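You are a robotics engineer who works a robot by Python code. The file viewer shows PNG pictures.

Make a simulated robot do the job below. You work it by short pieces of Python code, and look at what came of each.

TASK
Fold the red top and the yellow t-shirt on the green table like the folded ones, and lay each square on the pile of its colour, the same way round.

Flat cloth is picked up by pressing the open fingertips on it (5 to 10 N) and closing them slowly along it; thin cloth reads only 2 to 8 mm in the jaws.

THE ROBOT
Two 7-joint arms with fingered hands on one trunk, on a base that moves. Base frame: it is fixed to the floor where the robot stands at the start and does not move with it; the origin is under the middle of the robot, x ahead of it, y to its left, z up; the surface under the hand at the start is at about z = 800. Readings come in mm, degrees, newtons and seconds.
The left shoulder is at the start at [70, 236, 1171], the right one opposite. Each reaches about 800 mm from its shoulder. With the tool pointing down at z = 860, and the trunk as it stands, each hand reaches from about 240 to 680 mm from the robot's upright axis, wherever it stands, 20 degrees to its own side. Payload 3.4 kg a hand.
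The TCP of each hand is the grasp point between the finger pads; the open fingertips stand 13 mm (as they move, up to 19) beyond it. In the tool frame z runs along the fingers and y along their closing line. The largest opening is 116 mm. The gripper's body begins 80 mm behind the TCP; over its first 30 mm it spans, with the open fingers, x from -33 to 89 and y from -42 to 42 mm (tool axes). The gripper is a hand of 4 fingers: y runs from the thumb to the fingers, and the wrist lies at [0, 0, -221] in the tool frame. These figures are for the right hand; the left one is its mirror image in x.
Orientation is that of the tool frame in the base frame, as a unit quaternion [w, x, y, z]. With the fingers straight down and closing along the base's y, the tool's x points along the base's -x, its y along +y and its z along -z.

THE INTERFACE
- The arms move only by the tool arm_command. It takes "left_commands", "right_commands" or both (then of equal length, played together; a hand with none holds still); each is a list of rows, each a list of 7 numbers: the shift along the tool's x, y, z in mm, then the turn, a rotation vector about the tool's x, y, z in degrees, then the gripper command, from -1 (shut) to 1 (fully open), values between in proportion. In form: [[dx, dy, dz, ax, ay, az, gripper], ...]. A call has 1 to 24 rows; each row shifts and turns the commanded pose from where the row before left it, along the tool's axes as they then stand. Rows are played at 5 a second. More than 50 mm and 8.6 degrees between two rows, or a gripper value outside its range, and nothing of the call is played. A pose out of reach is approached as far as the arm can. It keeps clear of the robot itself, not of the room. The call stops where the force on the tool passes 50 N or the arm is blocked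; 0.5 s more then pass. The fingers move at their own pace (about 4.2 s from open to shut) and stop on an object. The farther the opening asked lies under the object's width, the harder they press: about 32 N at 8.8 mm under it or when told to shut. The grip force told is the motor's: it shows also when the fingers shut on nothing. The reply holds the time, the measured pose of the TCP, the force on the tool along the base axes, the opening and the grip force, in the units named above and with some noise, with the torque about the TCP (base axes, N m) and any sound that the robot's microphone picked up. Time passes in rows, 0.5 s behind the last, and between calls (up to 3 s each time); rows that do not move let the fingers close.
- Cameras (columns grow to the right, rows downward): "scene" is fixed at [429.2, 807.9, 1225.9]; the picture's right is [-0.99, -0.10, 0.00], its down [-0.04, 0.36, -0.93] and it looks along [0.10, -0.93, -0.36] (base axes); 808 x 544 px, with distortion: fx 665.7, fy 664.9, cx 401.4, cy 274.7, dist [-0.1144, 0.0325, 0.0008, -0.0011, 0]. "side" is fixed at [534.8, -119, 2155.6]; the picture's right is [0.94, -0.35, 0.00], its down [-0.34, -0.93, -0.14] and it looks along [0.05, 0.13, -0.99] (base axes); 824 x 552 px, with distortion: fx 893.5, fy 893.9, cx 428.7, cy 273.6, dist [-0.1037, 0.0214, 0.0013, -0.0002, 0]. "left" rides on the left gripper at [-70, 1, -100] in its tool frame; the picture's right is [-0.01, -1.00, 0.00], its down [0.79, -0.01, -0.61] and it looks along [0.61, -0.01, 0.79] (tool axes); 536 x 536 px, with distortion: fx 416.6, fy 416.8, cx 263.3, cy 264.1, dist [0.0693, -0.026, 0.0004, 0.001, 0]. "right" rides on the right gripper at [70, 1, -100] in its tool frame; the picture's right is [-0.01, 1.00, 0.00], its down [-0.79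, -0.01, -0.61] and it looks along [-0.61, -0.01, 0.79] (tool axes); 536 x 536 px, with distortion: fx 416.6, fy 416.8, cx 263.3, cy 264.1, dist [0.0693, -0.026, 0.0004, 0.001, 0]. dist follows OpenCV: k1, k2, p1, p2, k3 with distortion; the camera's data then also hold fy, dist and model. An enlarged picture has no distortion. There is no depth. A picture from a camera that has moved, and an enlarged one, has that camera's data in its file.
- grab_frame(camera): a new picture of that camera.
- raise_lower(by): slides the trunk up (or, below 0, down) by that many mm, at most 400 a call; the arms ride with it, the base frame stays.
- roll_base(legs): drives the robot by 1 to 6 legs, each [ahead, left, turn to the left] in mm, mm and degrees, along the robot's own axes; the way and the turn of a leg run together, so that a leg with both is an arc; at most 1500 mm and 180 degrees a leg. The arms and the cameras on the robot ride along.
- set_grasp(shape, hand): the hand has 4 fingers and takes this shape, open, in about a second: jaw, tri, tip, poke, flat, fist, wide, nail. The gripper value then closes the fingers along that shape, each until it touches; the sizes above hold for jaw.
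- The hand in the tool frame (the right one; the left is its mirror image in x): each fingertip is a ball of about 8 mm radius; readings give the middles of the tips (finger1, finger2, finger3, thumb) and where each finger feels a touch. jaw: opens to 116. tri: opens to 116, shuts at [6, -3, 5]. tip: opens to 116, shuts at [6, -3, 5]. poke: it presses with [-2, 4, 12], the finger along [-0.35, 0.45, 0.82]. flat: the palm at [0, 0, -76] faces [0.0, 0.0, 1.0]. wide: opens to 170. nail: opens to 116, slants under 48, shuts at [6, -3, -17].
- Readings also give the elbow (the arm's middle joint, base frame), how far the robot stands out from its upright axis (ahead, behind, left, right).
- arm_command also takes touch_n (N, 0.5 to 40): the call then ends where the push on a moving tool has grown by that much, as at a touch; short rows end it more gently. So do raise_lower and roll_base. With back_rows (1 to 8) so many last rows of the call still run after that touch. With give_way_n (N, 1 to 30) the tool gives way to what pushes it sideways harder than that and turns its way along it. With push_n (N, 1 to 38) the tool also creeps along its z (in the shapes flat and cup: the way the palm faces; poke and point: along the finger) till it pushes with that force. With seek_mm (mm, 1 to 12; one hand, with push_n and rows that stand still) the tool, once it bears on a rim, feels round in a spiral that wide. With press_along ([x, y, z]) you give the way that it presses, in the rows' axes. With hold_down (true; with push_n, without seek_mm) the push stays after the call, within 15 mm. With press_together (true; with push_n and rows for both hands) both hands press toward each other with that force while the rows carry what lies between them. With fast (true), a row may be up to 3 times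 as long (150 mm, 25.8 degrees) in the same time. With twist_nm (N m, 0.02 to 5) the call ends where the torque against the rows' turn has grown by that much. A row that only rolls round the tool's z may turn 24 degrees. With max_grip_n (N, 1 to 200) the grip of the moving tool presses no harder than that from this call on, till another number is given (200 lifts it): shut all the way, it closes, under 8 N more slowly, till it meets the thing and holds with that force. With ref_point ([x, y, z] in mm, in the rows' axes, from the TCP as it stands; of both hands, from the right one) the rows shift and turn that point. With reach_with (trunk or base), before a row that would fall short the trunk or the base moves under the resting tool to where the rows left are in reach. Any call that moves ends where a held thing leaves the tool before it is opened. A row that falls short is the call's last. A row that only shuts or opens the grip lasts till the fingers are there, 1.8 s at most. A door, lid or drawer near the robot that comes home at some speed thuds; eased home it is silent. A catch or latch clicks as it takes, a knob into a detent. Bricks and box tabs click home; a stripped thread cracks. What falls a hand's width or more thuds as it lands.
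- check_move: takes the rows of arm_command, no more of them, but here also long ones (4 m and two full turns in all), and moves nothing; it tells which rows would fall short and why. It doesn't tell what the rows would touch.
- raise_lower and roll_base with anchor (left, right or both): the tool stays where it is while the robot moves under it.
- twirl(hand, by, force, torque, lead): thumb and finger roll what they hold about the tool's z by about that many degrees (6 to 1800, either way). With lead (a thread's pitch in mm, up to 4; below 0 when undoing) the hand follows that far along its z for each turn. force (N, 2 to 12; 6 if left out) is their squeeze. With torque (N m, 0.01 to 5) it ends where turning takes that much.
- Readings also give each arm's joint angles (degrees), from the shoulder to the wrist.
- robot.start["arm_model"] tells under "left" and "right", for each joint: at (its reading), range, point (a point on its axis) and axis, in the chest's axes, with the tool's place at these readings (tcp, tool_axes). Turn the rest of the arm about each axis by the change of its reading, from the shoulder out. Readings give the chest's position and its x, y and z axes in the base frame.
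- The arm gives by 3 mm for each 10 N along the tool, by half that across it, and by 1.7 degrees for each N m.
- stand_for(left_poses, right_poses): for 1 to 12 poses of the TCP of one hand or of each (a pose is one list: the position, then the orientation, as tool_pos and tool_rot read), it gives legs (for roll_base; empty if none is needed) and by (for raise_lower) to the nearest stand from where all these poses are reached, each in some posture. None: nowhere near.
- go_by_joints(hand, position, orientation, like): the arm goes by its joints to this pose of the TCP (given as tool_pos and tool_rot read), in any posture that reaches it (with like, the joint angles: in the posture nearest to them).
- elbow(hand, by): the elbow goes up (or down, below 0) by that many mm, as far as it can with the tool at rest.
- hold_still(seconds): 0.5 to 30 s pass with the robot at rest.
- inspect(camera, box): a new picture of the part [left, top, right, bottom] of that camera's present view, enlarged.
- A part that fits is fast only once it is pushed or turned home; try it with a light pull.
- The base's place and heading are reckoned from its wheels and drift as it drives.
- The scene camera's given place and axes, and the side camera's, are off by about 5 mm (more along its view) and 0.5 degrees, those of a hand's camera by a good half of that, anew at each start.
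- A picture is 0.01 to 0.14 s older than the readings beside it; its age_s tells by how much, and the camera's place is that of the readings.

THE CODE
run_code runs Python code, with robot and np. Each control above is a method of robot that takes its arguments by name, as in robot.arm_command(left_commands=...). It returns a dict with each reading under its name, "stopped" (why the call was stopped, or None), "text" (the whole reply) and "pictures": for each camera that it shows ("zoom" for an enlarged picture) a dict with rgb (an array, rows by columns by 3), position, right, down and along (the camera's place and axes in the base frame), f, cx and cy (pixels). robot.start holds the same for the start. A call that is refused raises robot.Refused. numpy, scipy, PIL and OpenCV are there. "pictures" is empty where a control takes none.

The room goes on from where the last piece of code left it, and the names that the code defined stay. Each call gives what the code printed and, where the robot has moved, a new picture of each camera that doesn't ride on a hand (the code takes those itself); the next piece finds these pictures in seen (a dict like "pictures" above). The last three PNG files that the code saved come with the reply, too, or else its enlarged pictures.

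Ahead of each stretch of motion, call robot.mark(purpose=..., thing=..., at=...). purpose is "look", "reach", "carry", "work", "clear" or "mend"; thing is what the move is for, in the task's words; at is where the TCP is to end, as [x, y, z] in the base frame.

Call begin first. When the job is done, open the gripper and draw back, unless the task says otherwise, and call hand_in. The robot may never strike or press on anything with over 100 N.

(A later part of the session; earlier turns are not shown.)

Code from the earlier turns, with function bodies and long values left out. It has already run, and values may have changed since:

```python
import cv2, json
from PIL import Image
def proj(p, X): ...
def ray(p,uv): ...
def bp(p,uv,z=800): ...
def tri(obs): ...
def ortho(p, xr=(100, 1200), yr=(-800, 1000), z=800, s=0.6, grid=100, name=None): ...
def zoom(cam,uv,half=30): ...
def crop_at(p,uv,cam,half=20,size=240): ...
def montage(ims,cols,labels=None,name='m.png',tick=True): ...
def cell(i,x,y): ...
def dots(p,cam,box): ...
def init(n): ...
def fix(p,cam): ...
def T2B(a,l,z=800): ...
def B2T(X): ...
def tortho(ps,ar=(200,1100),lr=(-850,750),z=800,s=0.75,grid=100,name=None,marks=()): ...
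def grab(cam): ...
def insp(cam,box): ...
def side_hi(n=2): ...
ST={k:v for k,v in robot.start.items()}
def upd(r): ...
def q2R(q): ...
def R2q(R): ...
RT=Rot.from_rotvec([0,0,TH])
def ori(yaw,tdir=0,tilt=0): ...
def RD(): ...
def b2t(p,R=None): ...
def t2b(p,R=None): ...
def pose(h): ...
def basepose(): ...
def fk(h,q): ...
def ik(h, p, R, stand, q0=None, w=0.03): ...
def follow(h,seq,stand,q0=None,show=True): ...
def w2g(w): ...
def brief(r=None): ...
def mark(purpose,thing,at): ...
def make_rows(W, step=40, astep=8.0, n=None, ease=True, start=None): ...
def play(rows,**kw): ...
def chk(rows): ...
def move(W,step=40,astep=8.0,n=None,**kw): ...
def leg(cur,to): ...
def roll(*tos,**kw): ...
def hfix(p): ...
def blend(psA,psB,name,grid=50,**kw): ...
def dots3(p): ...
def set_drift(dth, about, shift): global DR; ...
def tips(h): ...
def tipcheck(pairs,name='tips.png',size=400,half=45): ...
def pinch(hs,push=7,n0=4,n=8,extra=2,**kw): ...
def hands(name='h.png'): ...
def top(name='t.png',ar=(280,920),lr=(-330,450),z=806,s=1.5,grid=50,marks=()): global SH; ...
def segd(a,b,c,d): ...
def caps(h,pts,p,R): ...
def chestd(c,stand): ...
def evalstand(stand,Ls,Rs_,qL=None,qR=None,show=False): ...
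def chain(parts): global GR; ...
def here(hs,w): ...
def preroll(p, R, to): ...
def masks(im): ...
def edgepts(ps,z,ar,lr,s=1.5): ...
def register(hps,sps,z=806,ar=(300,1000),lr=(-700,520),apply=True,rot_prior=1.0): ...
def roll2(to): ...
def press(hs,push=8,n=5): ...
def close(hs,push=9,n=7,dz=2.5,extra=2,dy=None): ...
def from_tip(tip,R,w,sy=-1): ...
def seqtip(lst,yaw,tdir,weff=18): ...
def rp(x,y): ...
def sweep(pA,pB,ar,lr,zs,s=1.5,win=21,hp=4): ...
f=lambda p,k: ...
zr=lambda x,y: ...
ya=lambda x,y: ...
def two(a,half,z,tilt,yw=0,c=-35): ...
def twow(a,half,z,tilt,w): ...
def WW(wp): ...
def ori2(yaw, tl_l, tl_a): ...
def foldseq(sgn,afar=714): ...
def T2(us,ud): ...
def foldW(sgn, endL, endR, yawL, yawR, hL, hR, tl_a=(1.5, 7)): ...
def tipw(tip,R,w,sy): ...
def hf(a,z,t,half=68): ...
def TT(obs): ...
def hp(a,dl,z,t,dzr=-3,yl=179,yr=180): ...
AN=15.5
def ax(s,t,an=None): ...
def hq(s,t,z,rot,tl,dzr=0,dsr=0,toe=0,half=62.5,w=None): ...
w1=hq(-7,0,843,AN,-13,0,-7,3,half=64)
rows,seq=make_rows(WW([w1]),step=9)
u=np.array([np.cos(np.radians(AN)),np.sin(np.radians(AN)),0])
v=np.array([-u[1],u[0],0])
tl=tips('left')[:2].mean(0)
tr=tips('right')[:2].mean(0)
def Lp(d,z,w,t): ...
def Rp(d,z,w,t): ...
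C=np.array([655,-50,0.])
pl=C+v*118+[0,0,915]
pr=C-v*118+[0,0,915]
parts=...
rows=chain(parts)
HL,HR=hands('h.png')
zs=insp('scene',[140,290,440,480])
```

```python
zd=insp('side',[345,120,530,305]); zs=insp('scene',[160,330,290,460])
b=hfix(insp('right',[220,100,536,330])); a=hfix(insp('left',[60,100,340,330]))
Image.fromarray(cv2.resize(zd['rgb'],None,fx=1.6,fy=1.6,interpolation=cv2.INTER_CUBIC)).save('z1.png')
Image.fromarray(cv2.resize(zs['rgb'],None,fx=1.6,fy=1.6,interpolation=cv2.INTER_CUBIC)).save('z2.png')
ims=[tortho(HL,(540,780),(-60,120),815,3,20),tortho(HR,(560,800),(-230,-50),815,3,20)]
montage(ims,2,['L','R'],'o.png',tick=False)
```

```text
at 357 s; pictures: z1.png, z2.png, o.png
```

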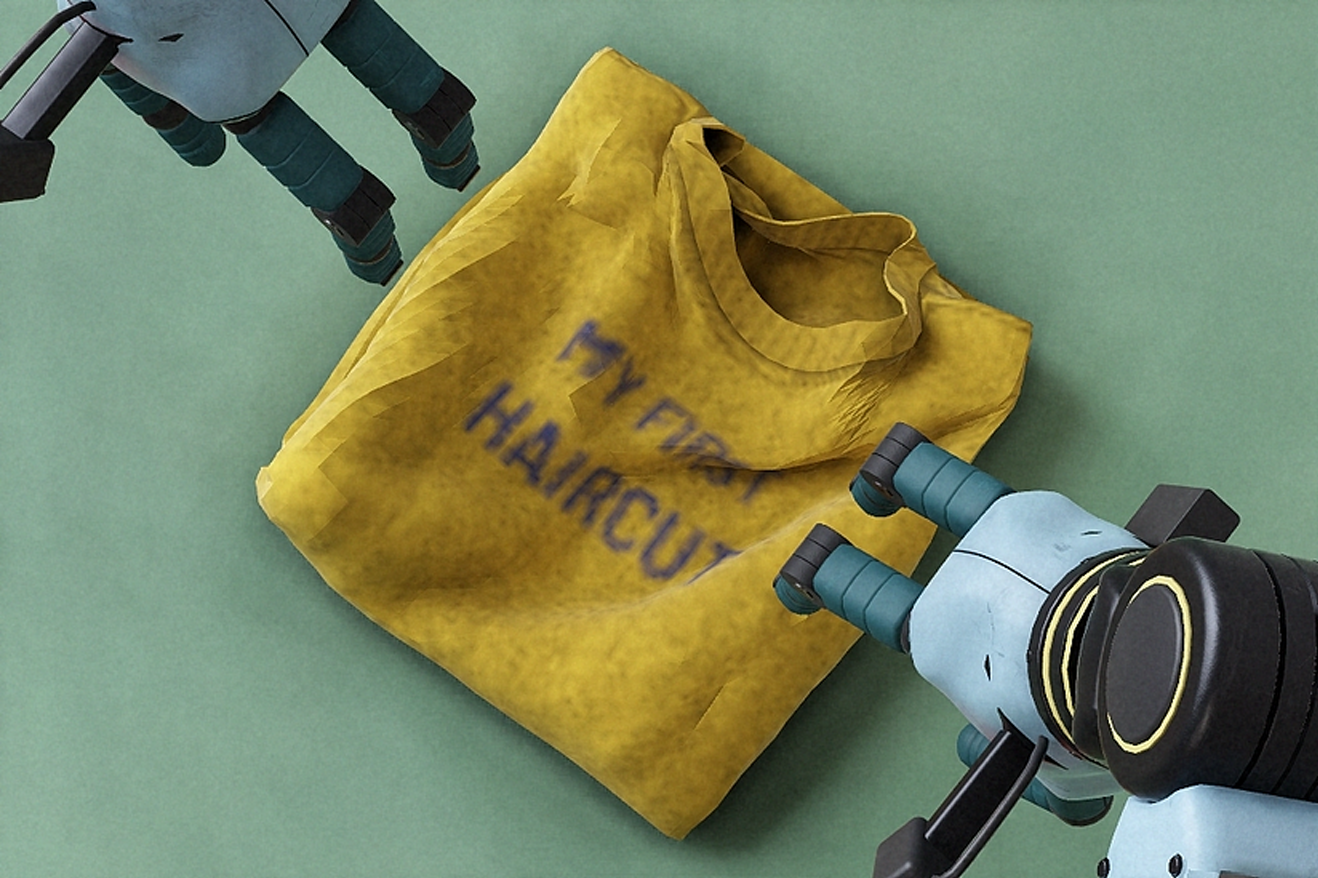

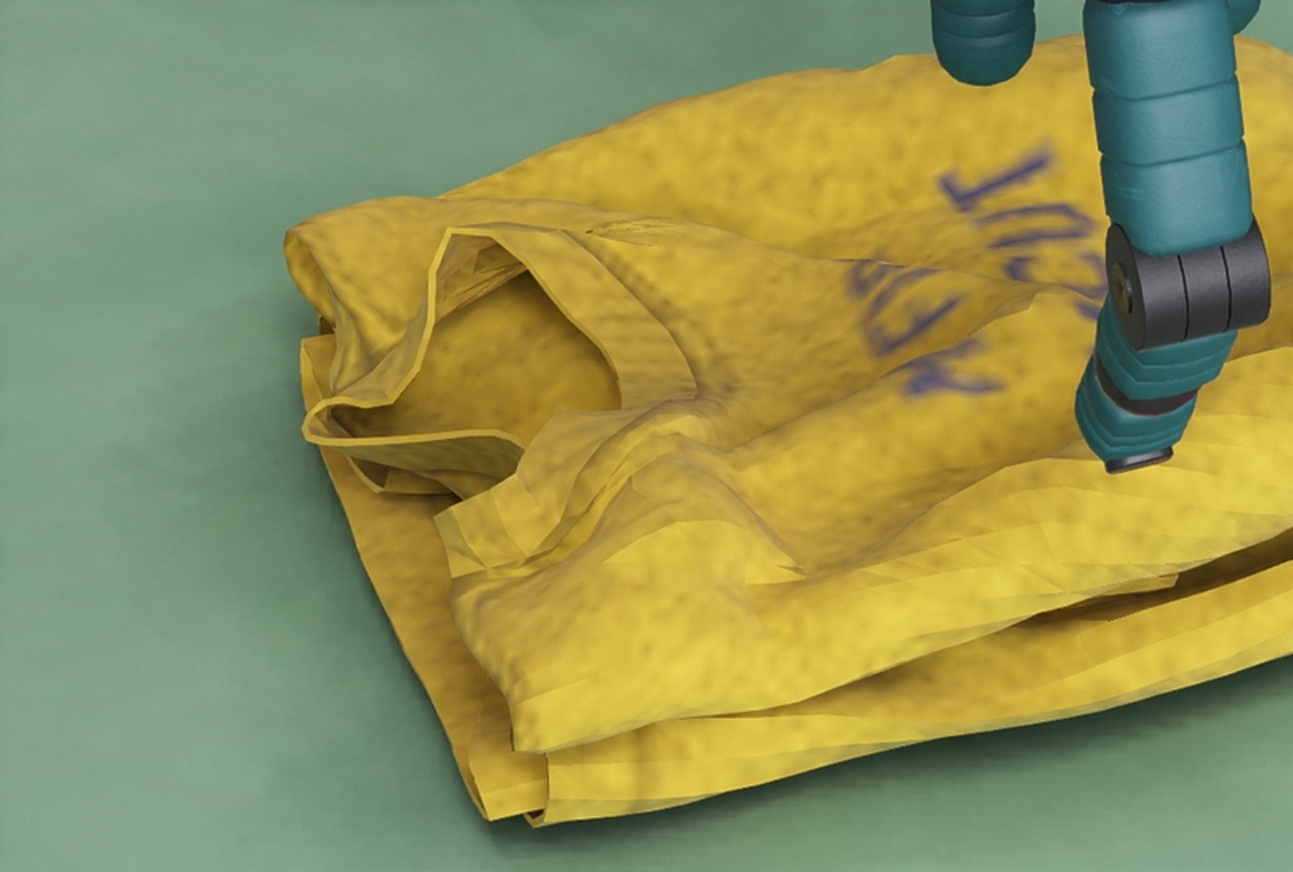

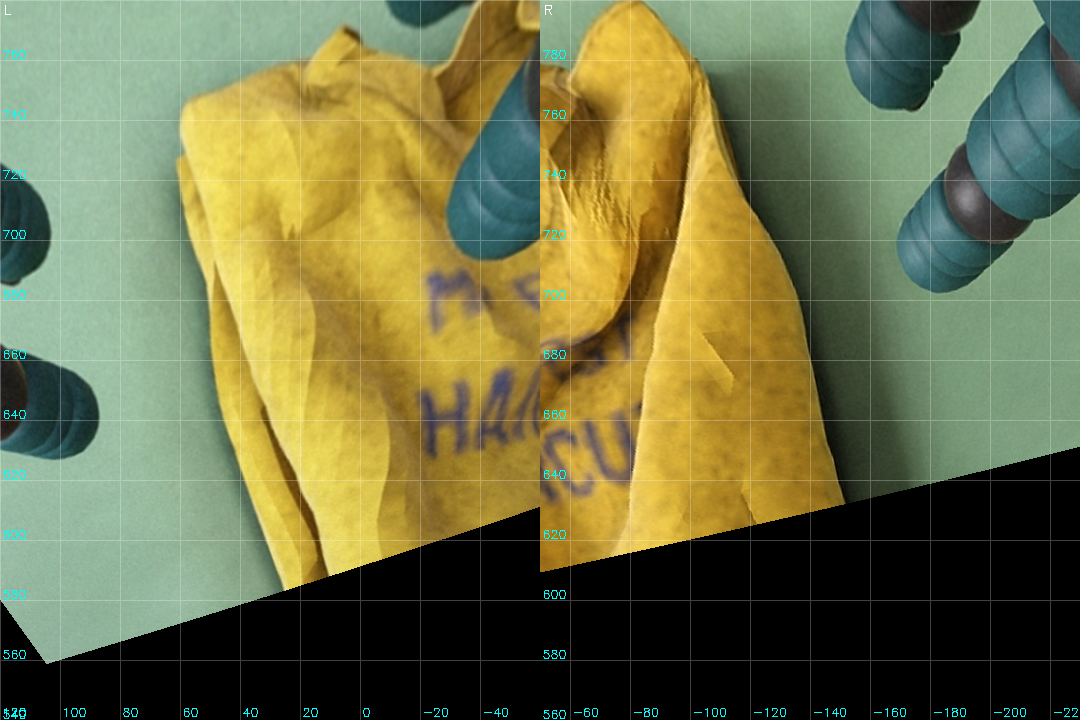

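```python
k=1/1.6
def P2(us,ud): return TT([(zs,np.array(us)*k),(zd,np.array(ud)*k)])
print('L corner',P2((515,748),(606,48)))
print('R corner',P2((286,238),(1032,322)))
print('collar loop',P2((305,425),(910,222)))
print('collar R top',P2((450,230),(888,268)))
print('collar L',P2((435,518),(715,120)))
print('collar low',P2((615,370),(810,325)))
print('M',P2((935,392),(590,322)))
print('T',P2((945,180),(735,545)))
zs2=insp('scene',[270,320,390,440]); Image.fromarray(zs2['rgb']).save('z2.png')
print('near-left',TT([(zs2,(620,300)),(zd,np.array((265,490))*k)]))
for p in [(546,5),(588,-163)]:
    for z in (800,820,840,860): print(p,z,np.round(proj(zs2,RT.apply((*p,z)))))
```

```text
L corner ([727.0, 58.0, 822.0], [0.1, 0.1])
R corner ([781.0, -98.0, 830.0], [0.3, 0.3])
collar loop ([772.0, -47.0, 820.0], [0.4, 0.4])
collar R top ([748.0, -60.0, 850.0], [2.1, 2.1])
collar L ([740.0, 15.0, 837.0], [2.0, 2.0])
collar low ([722.0, -55.0, 822.0], [2.2, 2.2])
M ([665.0, -14.0, 836.0], [1.7, 1.7])
T ([661.0, -99.0, 831.0], [0.6, 0.6])
near-left ([546.0, 4.0, 839.0], [5.1, 5.1])
(546, 5) 800 [600. 435.]
(546, 5) 820 [599. 367.]
(546, 5) 840 [599. 297.]
(546, 5) 860 [598. 227.]
(588, -163) 800 [382. 144.]
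(588, -163) 820 [380.  85.]
(588, -163) 840 [378.  25.]
(588, -163) 860 [375. -37.]
at 357 s; pictures: z2.png
```

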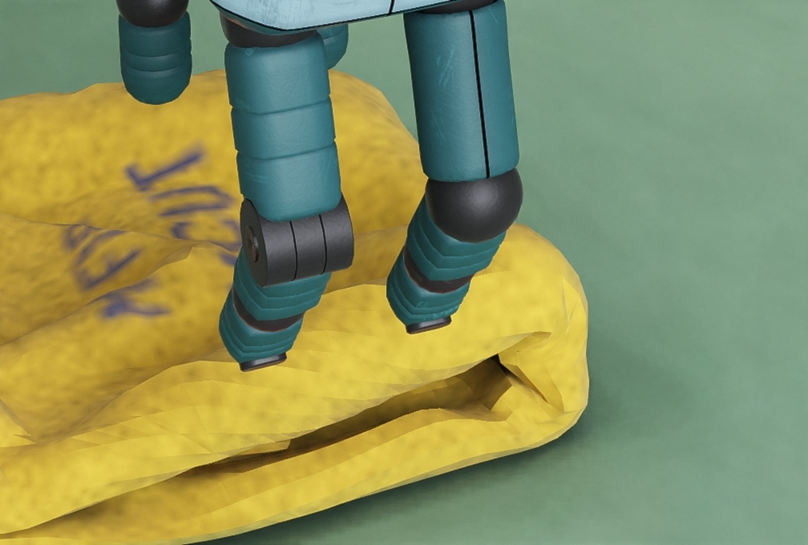

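```python
O=np.array([658.5,-50]); AN=14.7
def side(h,s,t,z,w,tilt,sy=-1,an=None,O_=None,weff=16):
    an=AN if an is None else an; O_=O if O_ is None else np.array(O_,float); sg=1 if h=='left' else -1
    r_=np.radians(an); p=O_+s*np.array([np.cos(r_),np.sin(r_)])+sg*t*np.array([-np.sin(r_),np.cos(r_)])
    R=ori(an-sg*90,an-sg*90,tilt); return (from_tip((*p,z),R,max(w,weff),sy),R,w)
A1={'left':[side('left',58,58,875,60,13,1),side('left',61,58,828,60,12,1)],'right':[side('right',66,50,880,60,13,1),side('right',69,50,829,60,12,1)]}
A2={'left':[side('left',61,65,827,60,12,1)],'right':[side('right',69,68,827,60,12,1)]}
A3={'left':[side('left',56,68,868,60,17,1),side('left',10,112,848,60,30),side('left',2,106,826,60,35)],'right':[side('right',62,72,868,60,17,1),side('right',10,112,848,60,30),side('right',2,106,826,60,35)]}
rows=chain([(A1,dict(step=20)),(A2,dict(n=4,ease=False)),(A3,dict(step=20))]); chk(rows)
for A_ in (A1,A2,A3): print(evalstand((*basepose(),1176),[x[:2] for x in A_['left']],[x[:2] for x in A_['right']]))
```

```text
20 rows; every row is in reach
left fingertips at the last pose, as now bent (base frame): [[599.0, 184.0, 869.0], [631.0, 205.0, 869.0], [597.0, 257.0, 826.0], [566.0, 237.0, 826.0]]
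right fingertips at the last pose, as now bent (base frame): [[647.0, 111.0, 868.0], [679.0, 131.0, 869.0], [712.0, 79.0, 825.0], [680.0, 58.0, 825.0]]
(np.float64(0.0), 101, 172, 64, 94)
(np.float64(0.0), 126, 176, 63, 90)
(np.float64(0.0), 71, 168, 68, 110)
at 357 s; pictures: scene, side
```

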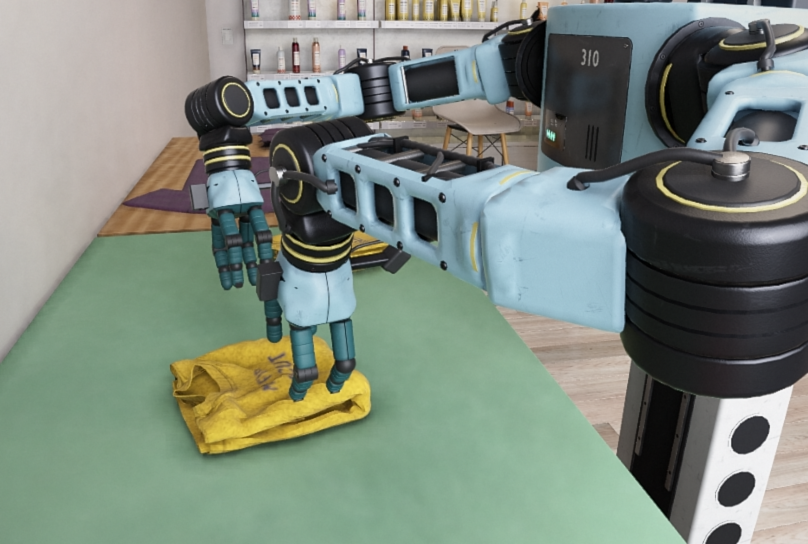

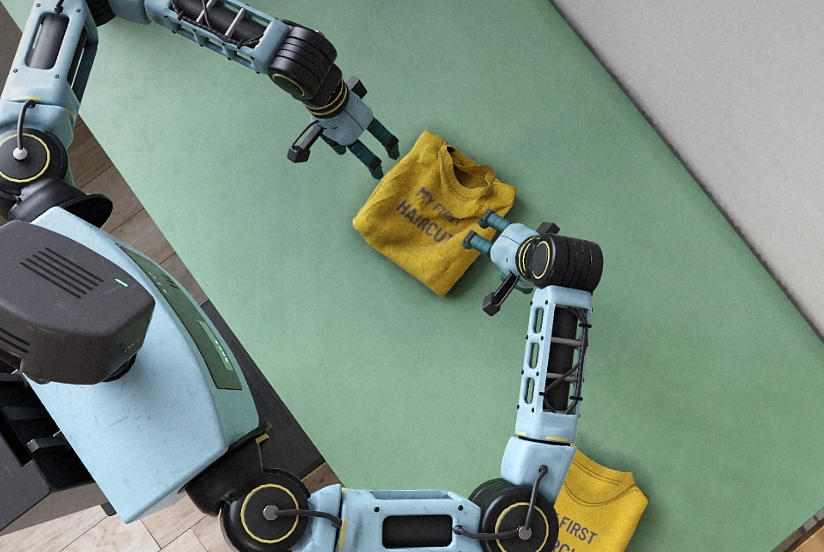

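```python
mark('work','yellow t-shirt',A2['right'][0][0])
r=play(chain([(A1,dict(step=20)),(A2,dict(n=4,ease=False))])); brief()
for h in ('left','right'): print(h,np.round(tips(h)).tolist())
HL,HR=hands('h.png')
top('t.png',(500,820),(-220,120),830,2.6,50)
```

```text
left [691.1  66.4 823.6] yaw -75 z [ 0.05 -0.2  -0.98] w 59.5 gf 0.0 F [-0.4 -0.6  0.2] q [ 68.  36. -85.  91.  76. -71. -21.]
right [ 752.8 -134.4  823.7] yaw 105 z [-0.05  0.21 -0.98] w 60.1 gf 0.0 F [-0.5  0.   1. ] q [ 71.  24. -83.  64.  86. -76. -66.]
t 360.2 base [194.8 -34.9   0.7] chest z 1177.0 stopped: None
left [[683.0, 24.0, 826.0], [719.0, 35.0, 827.0], [702.0, 105.0, 811.0], [664.0, 96.0, 811.0]]
right [[725.0, -103.0, 826.0], [761.0, -93.0, 829.0], [780.0, -164.0, 811.0], [744.0, -175.0, 810.0]]
at 360 s; pictures: scene, side, h.png, t.png
```

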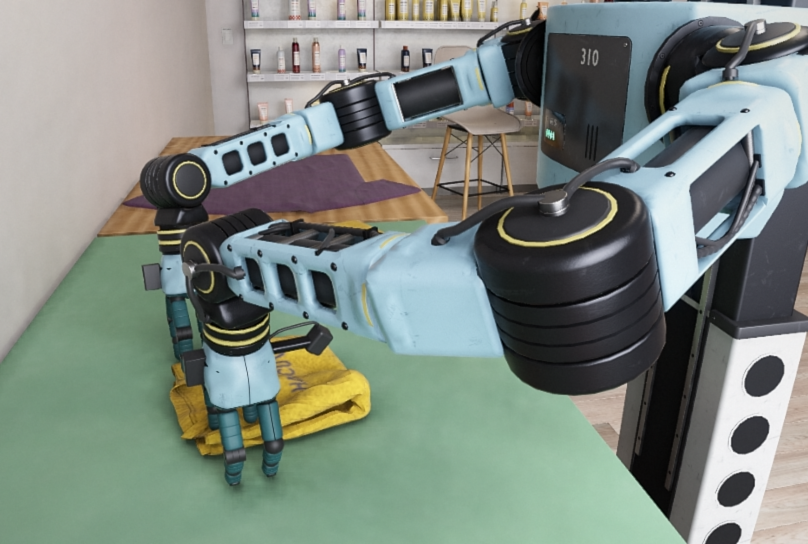

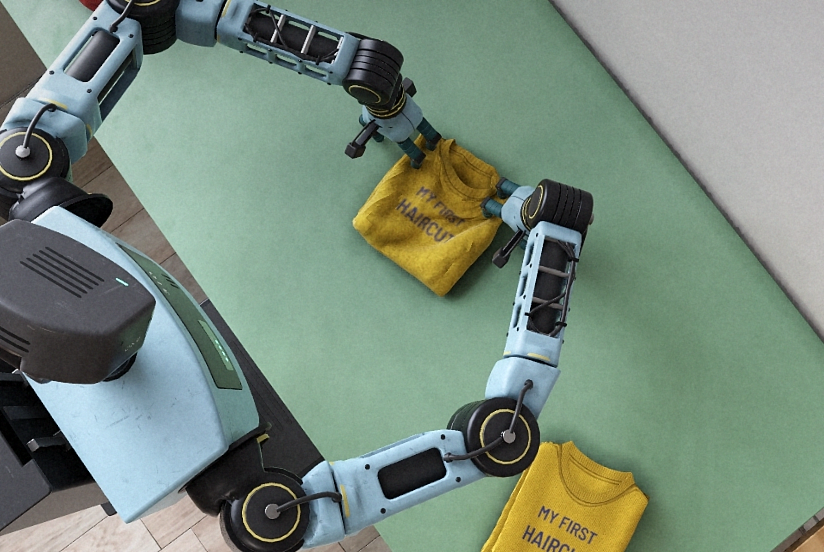

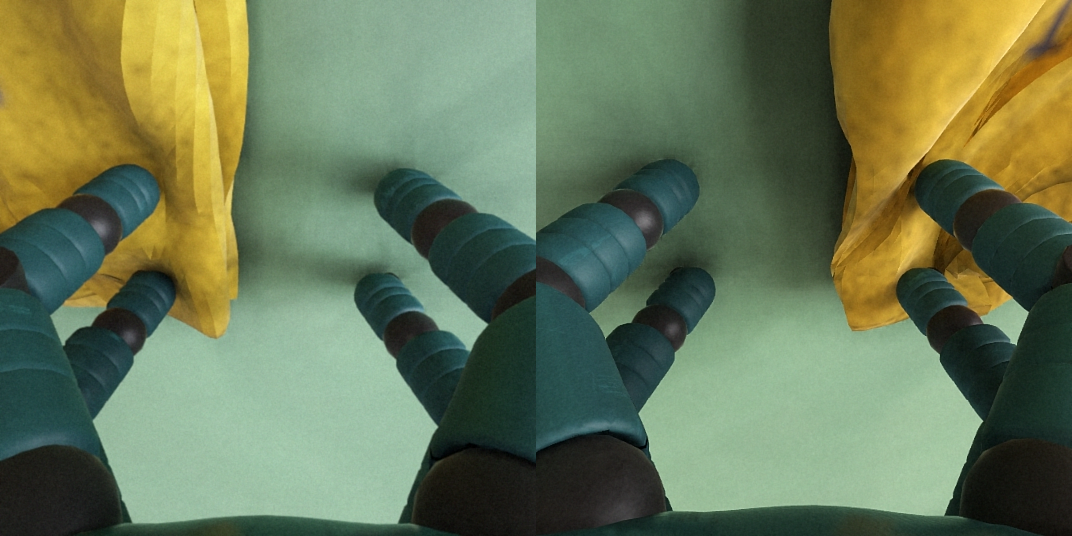

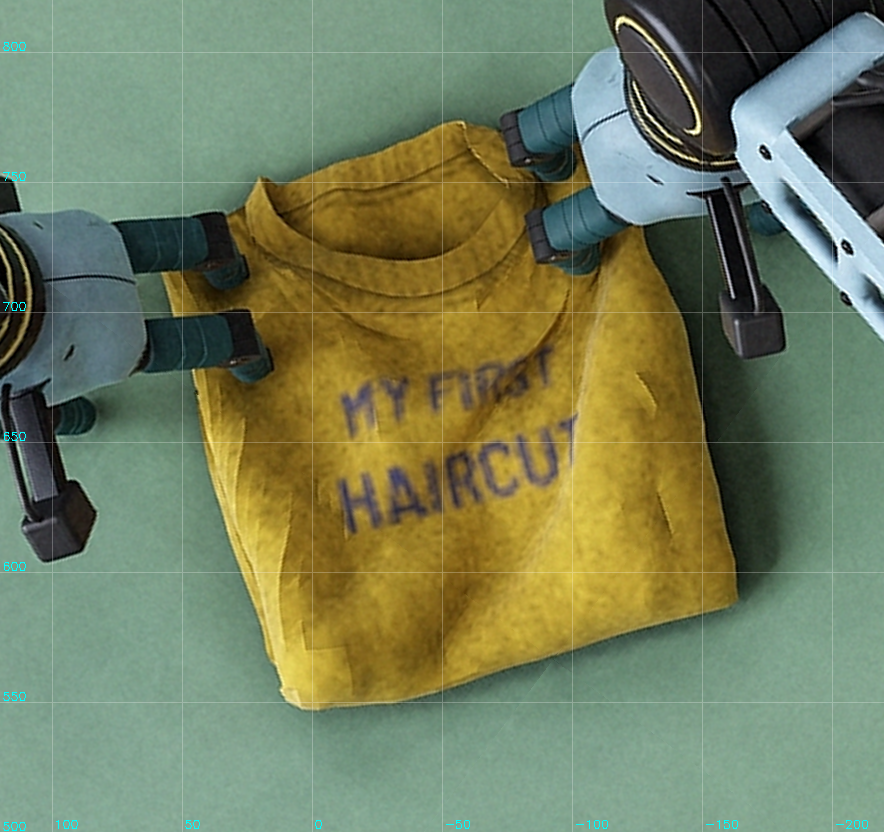

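```python
mark('reach','yellow t-shirt',A3['right'][-1][0])
r=play(chain([(A3,dict(step=20))])); brief()
for h in ('left','right'): print(h,np.round(tips(h)).tolist())
HL,HR=hands('h.png')
top('t.png',(500,820),(-220,120),830,2.6,50)
def pk(P): 
    d=np.array(P)[:2]-O; r_=np.radians(AN); return np.round([d@[np.cos(r_),np.sin(r_)],d@[-np.sin(r_),np.cos(r_)],P[2]])
```

```text
left [640.4  25.3 852.3] yaw -75 z [ 0.15 -0.55 -0.82] w 59.7 gf 0.1 F [-0.7  0.2  0.5] q [ 60.  50. -81. 111.  78. -50. -20.]
right [ 680.6 -124.8  851.5] yaw 104 z [-0.14  0.55 -0.82] w 60.1 gf 0.0 F [-1.7 -1.2  1.9] q [ 61.  41. -74.  85. 101. -70. -70.]
t 362.1 base [194.8 -34.9   0.7] chest z 1177.6 stopped: None
left [[631.0, -13.0, 870.0], [667.0, -2.0, 870.0], [653.0, 57.0, 828.0], [616.0, 47.0, 827.0]]
right [[654.0, -97.0, 868.0], [691.0, -88.0, 870.0], [706.0, -148.0, 825.0], [670.0, -157.0, 825.0]]
at 362 s; pictures: scene, side, h.png, t.png
```

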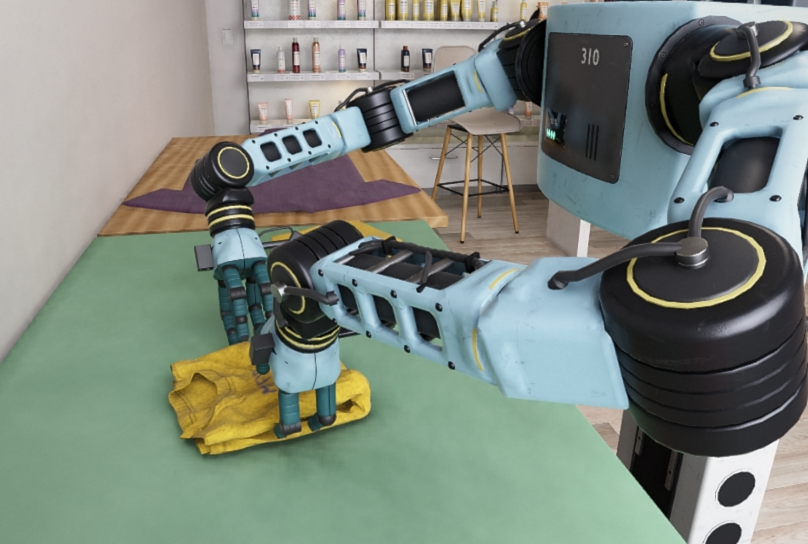

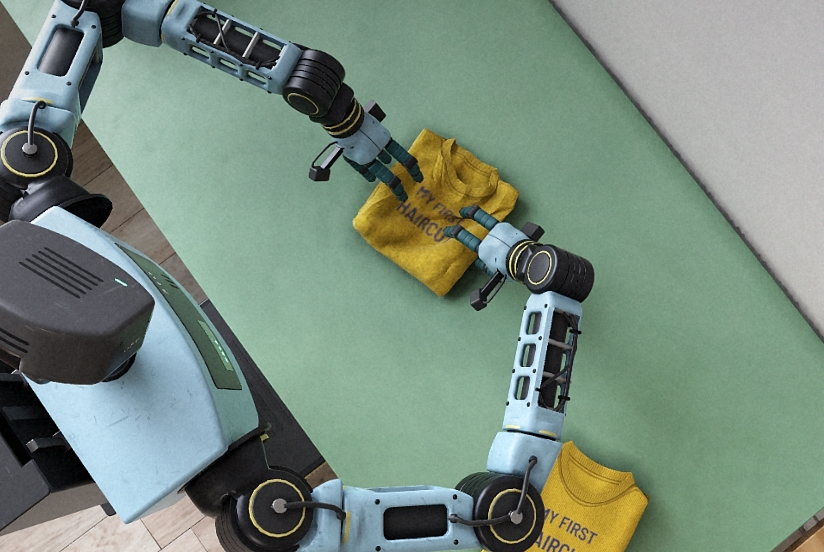

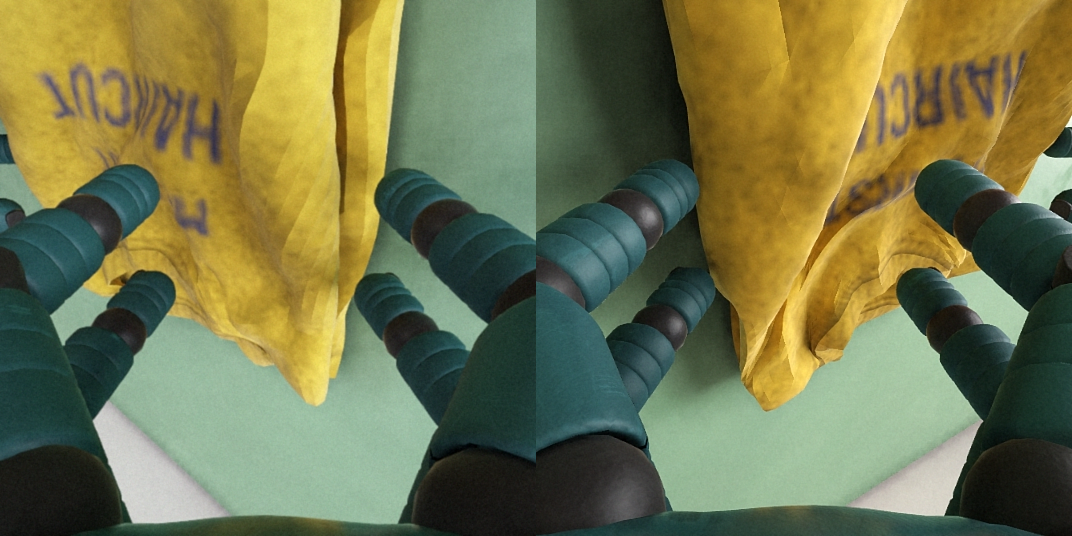

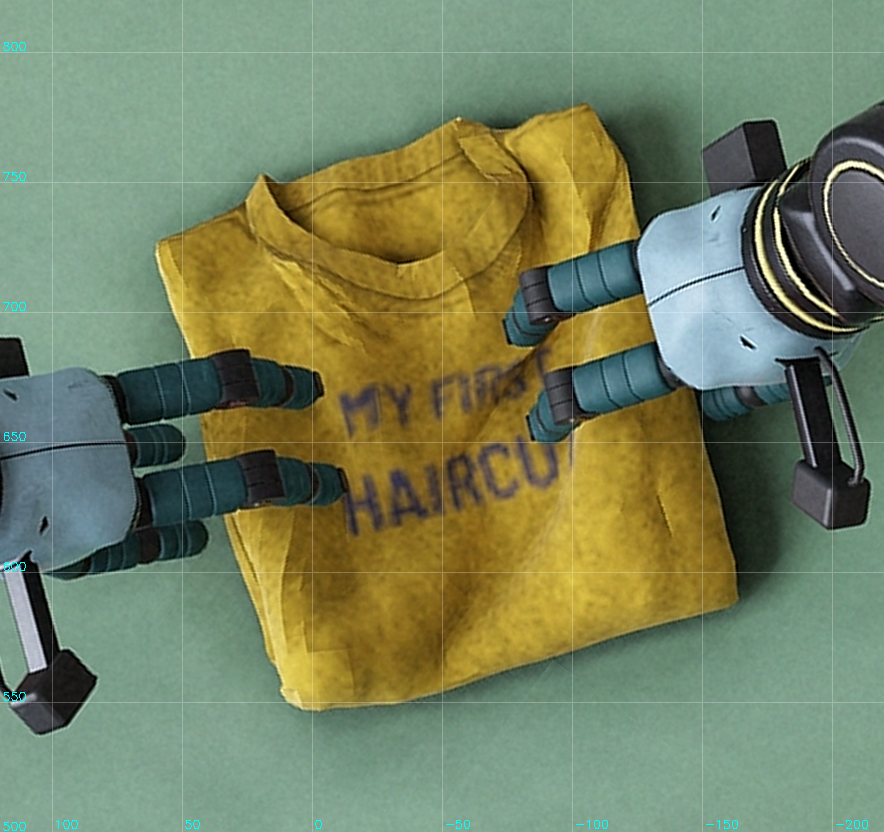

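```python
B1={'left':[side('left',2,108,809,60,35),side('left',2,102,808,58,35),side('left',2,80,808,54,35)],
    'right':[side('right',2,104,809,60,35),side('right',2,96,808,58,35),side('right',2,70,808,54,35)]}
rows,seq=make_rows(B1,step=7); print(evalstand((*basepose(),1176),seq['left'],seq['right']))
r=play(rows); brief()
for h in ('left','right'): print(h,[pk(t).tolist() for t in tips(h)])
HL,HR=hands('h.png')
top('t.png',(500,820),(-220,120),830,2.6,50)
zs=insp('scene',[140,290,440,480]); Image.fromarray(zs['rgb']).save('z1.png')
```

```text
(np.float64(0.0), 14, 163, 82, 110)
left [647.    3.5 832.8] yaw -76 z [ 0.14 -0.56 -0.82] w 53.9 gf 0.2 F [-1.8  1.8  3.7] q [ 59.  44. -82. 106.  77. -50. -20.]
right [671.3 -92.5 833. ] yaw 105 z [-0.15  0.56 -0.82] w 53.7 gf 0.0 F [-1.9 -1.7  0.8] q [ 59.  38. -74.  85.  99. -68. -67.]
t 364.4 base [194.8 -34.9   0.7] chest z 1170.6 stopped: None
left [[-17.0, 23.0, 848.0], [21.0, 23.0, 849.0], [22.0, 80.0, 809.0], [-15.0, 81.0, 809.0]]
right [[-17.0, -13.0, 849.0], [21.0, -13.0, 849.0], [21.0, -70.0, 809.0], [-17.0, -70.0, 808.0]]
at 366 s; pictures: scene, side, h.png, t.png, z1.png
```

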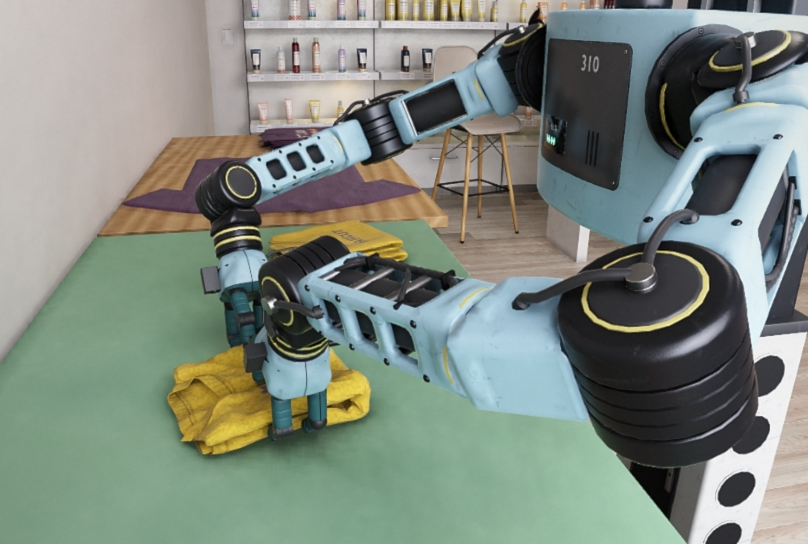

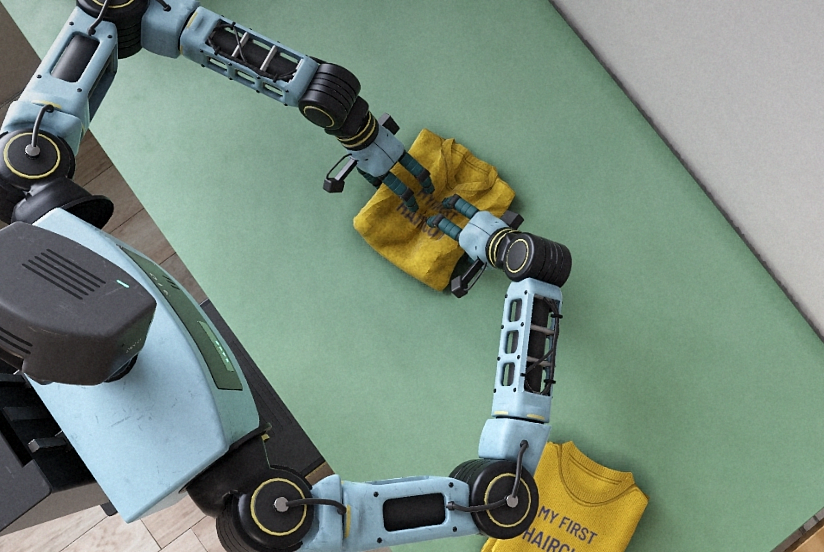

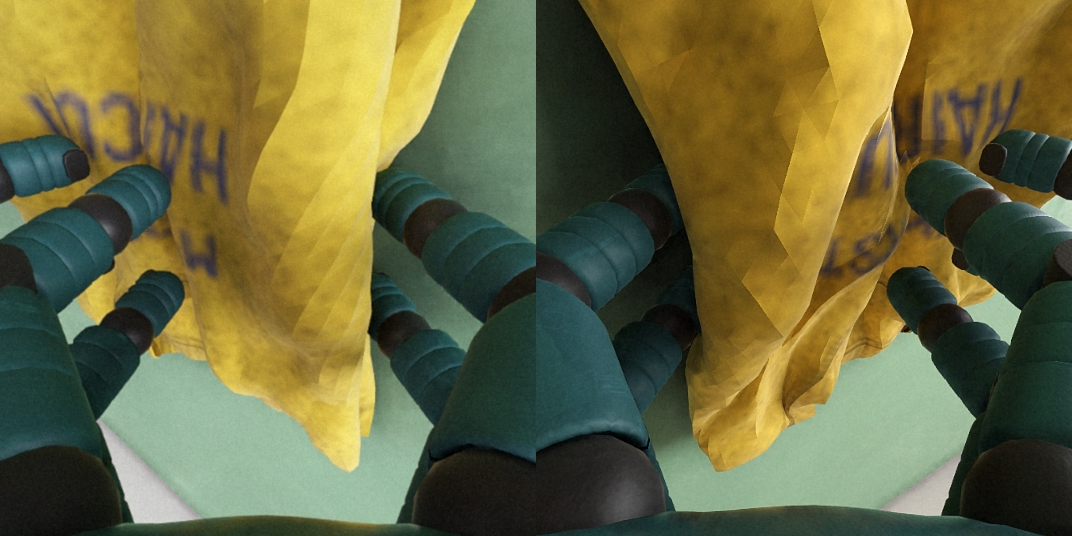

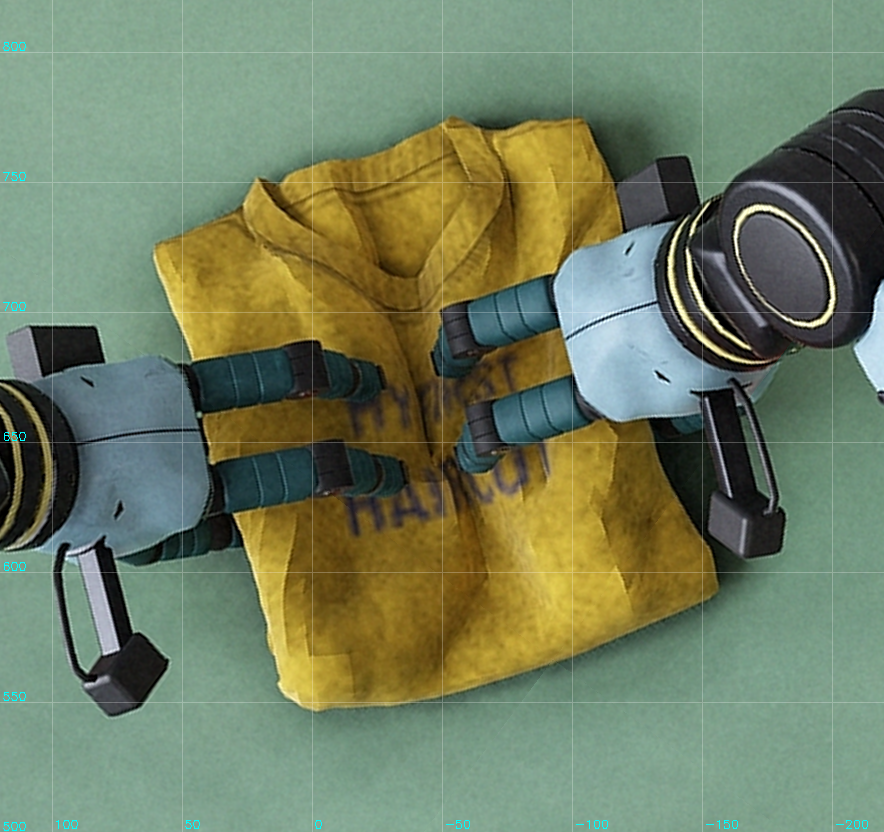

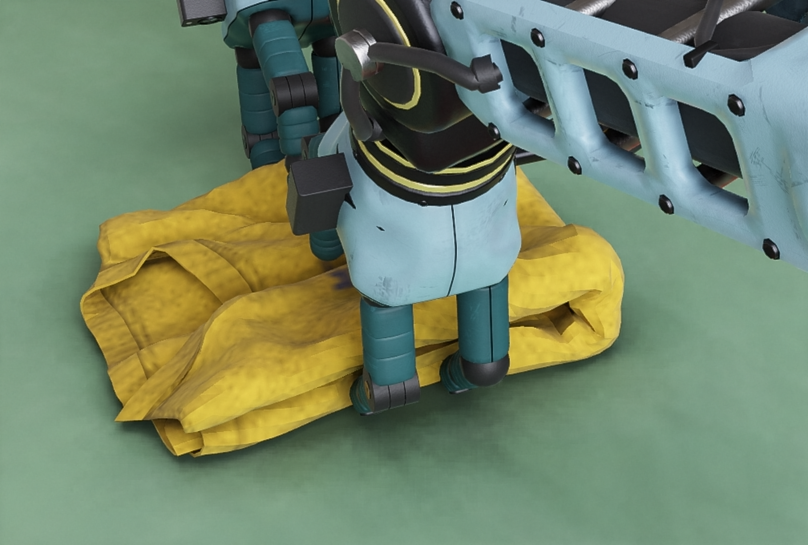

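```python
B2={'left':[side('left',2,80,808,33,15)],'right':[side('right',2,72,808,33,15)]}
B3={'left':[side('left',2,69,807,16,15)],'right':[side('right',2,61,807,16,15)]}
B4={'left':[side('left',2,69,807,0,15)],'right':[side('right',2,61,807,0,15)]}
rows=chain([(B2,dict(n=6,ease=False))]); 
r=play(rows); brief()
for h in ('left','right'): print(h,[pk(t).tolist() for t in tips(h)])
HL,HR=hands('h.png')
```

```text
left [646.    5.3 819.6] yaw -75 z [ 0.07 -0.25 -0.97] w 34.0 gf 0.0 F [-0.9 -1.4  4.6] q [ 66.  33. -86. 100.  71. -69.  -8.]
right [673.  -97.6 819.3] yaw 105 z [-0.06  0.25 -0.97] w 33.3 gf 0.1 F [-0.5 -0.7  2.4] q [ 67.  32. -84.  88.  82. -73. -50.]
t 368.0 base [194.8 -34.9   0.7] chest z 1171.4 stopped: None
left [[-17.0, 28.0, 822.0], [21.0, 31.0, 822.0], [21.0, 78.0, 810.0], [-16.0, 77.0, 810.0]]
right [[-17.0, -26.0, 821.0], [21.0, -25.0, 820.0], [21.0, -72.0, 808.0], [-17.0, -72.0, 809.0]]
at 368 s; pictures: scene, side, h.png
```

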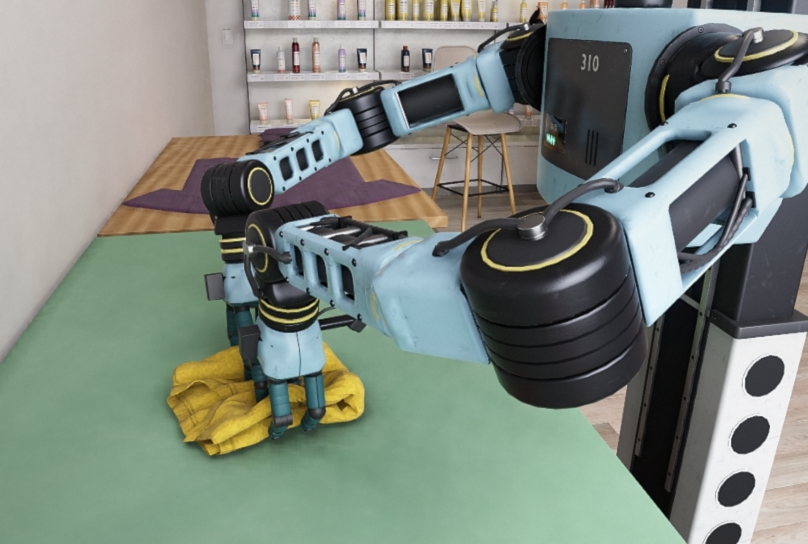

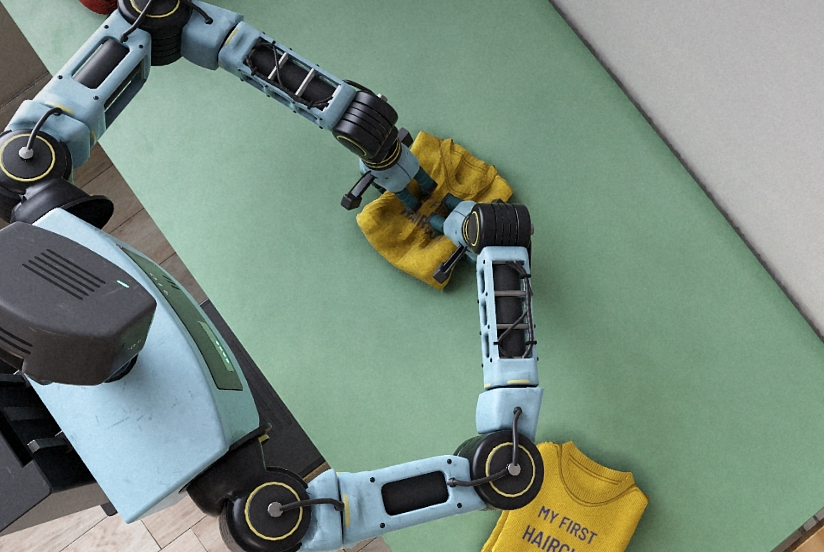

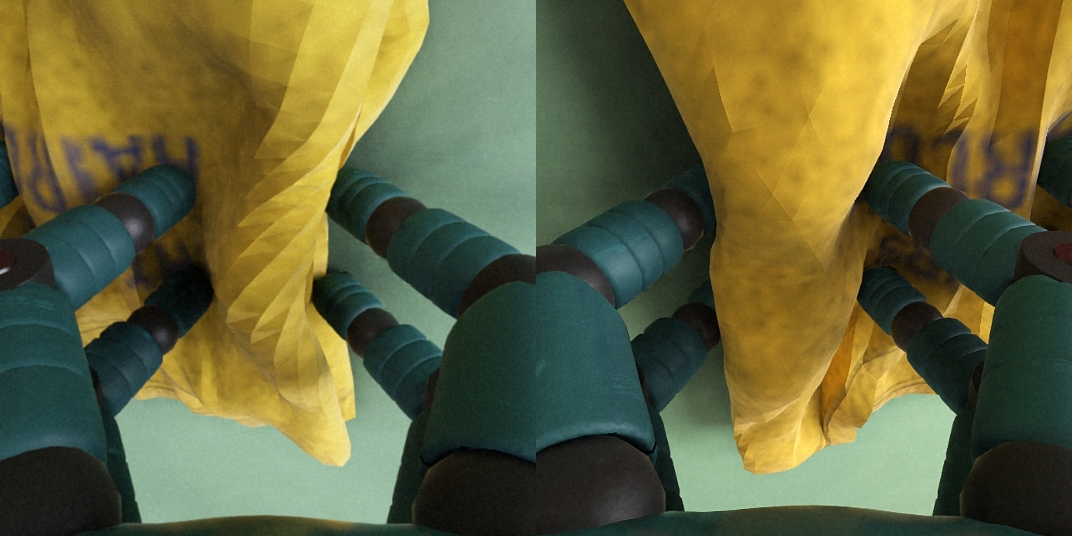

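```python
B3={'left':[side('left',2,73,807.5,16,15)],'right':[side('right',2,67,807.5,16,15)]}
B4={'left':[side('left',2,73,807.5,0,15)],'right':[side('right',2,67,807.5,0,15)]}
r=play(chain([(B3,dict(n=5,ease=False)),(B4,dict(n=3,ease=False))])); brief()
for h in ('left','right'): print(h,[pk(t).tolist() for t in tips(h)],ST[h+'_fingertips'])
HL,HR=hands('h.png'); top('t.png',(500,820),(-220,120),830,2.6,50)
```

```text
left [645.5   5.8 817.8] yaw -76 z [ 0.06 -0.26 -0.96] w 16.9 gf 31.9 F [ 0.7 -5.   8.2] q [ 66.  33. -86.  99.  71. -69. -10.]
right [673.7 -99.4 817.6] yaw 105 z [-0.06  0.26 -0.96] w 14.8 gf 32.3 F [-1.6  3.7  5.3] q [ 67.  32. -84.  88.  83. -73. -52.]
t 370.4 base [194.8 -34.9   0.7] chest z 1171.4 stopped: None
left [[-17.0, 46.0, 819.0], [21.0, 44.0, 819.0], [21.0, 66.0, 813.0], [-17.0, 66.0, 814.0]] [[-18.4, 10.8, 2.2], [19.3, 13.1, 2.1], [19.4, -9.4, 2.3], [-18.5, -9.0, 1.2]]
right [[-17.0, -43.0, 818.0], [21.0, -41.0, 819.0], [21.0, -59.0, 814.0], [-17.0, -61.0, 813.0]] [[19.6, 9.0, 2.0], [-18.9, 10.5, 1.3], [-18.4, -7.9, 1.8], [19.2, -10.1, 1.9]]
at 371 s; pictures: scene, side, h.png, t.png
```

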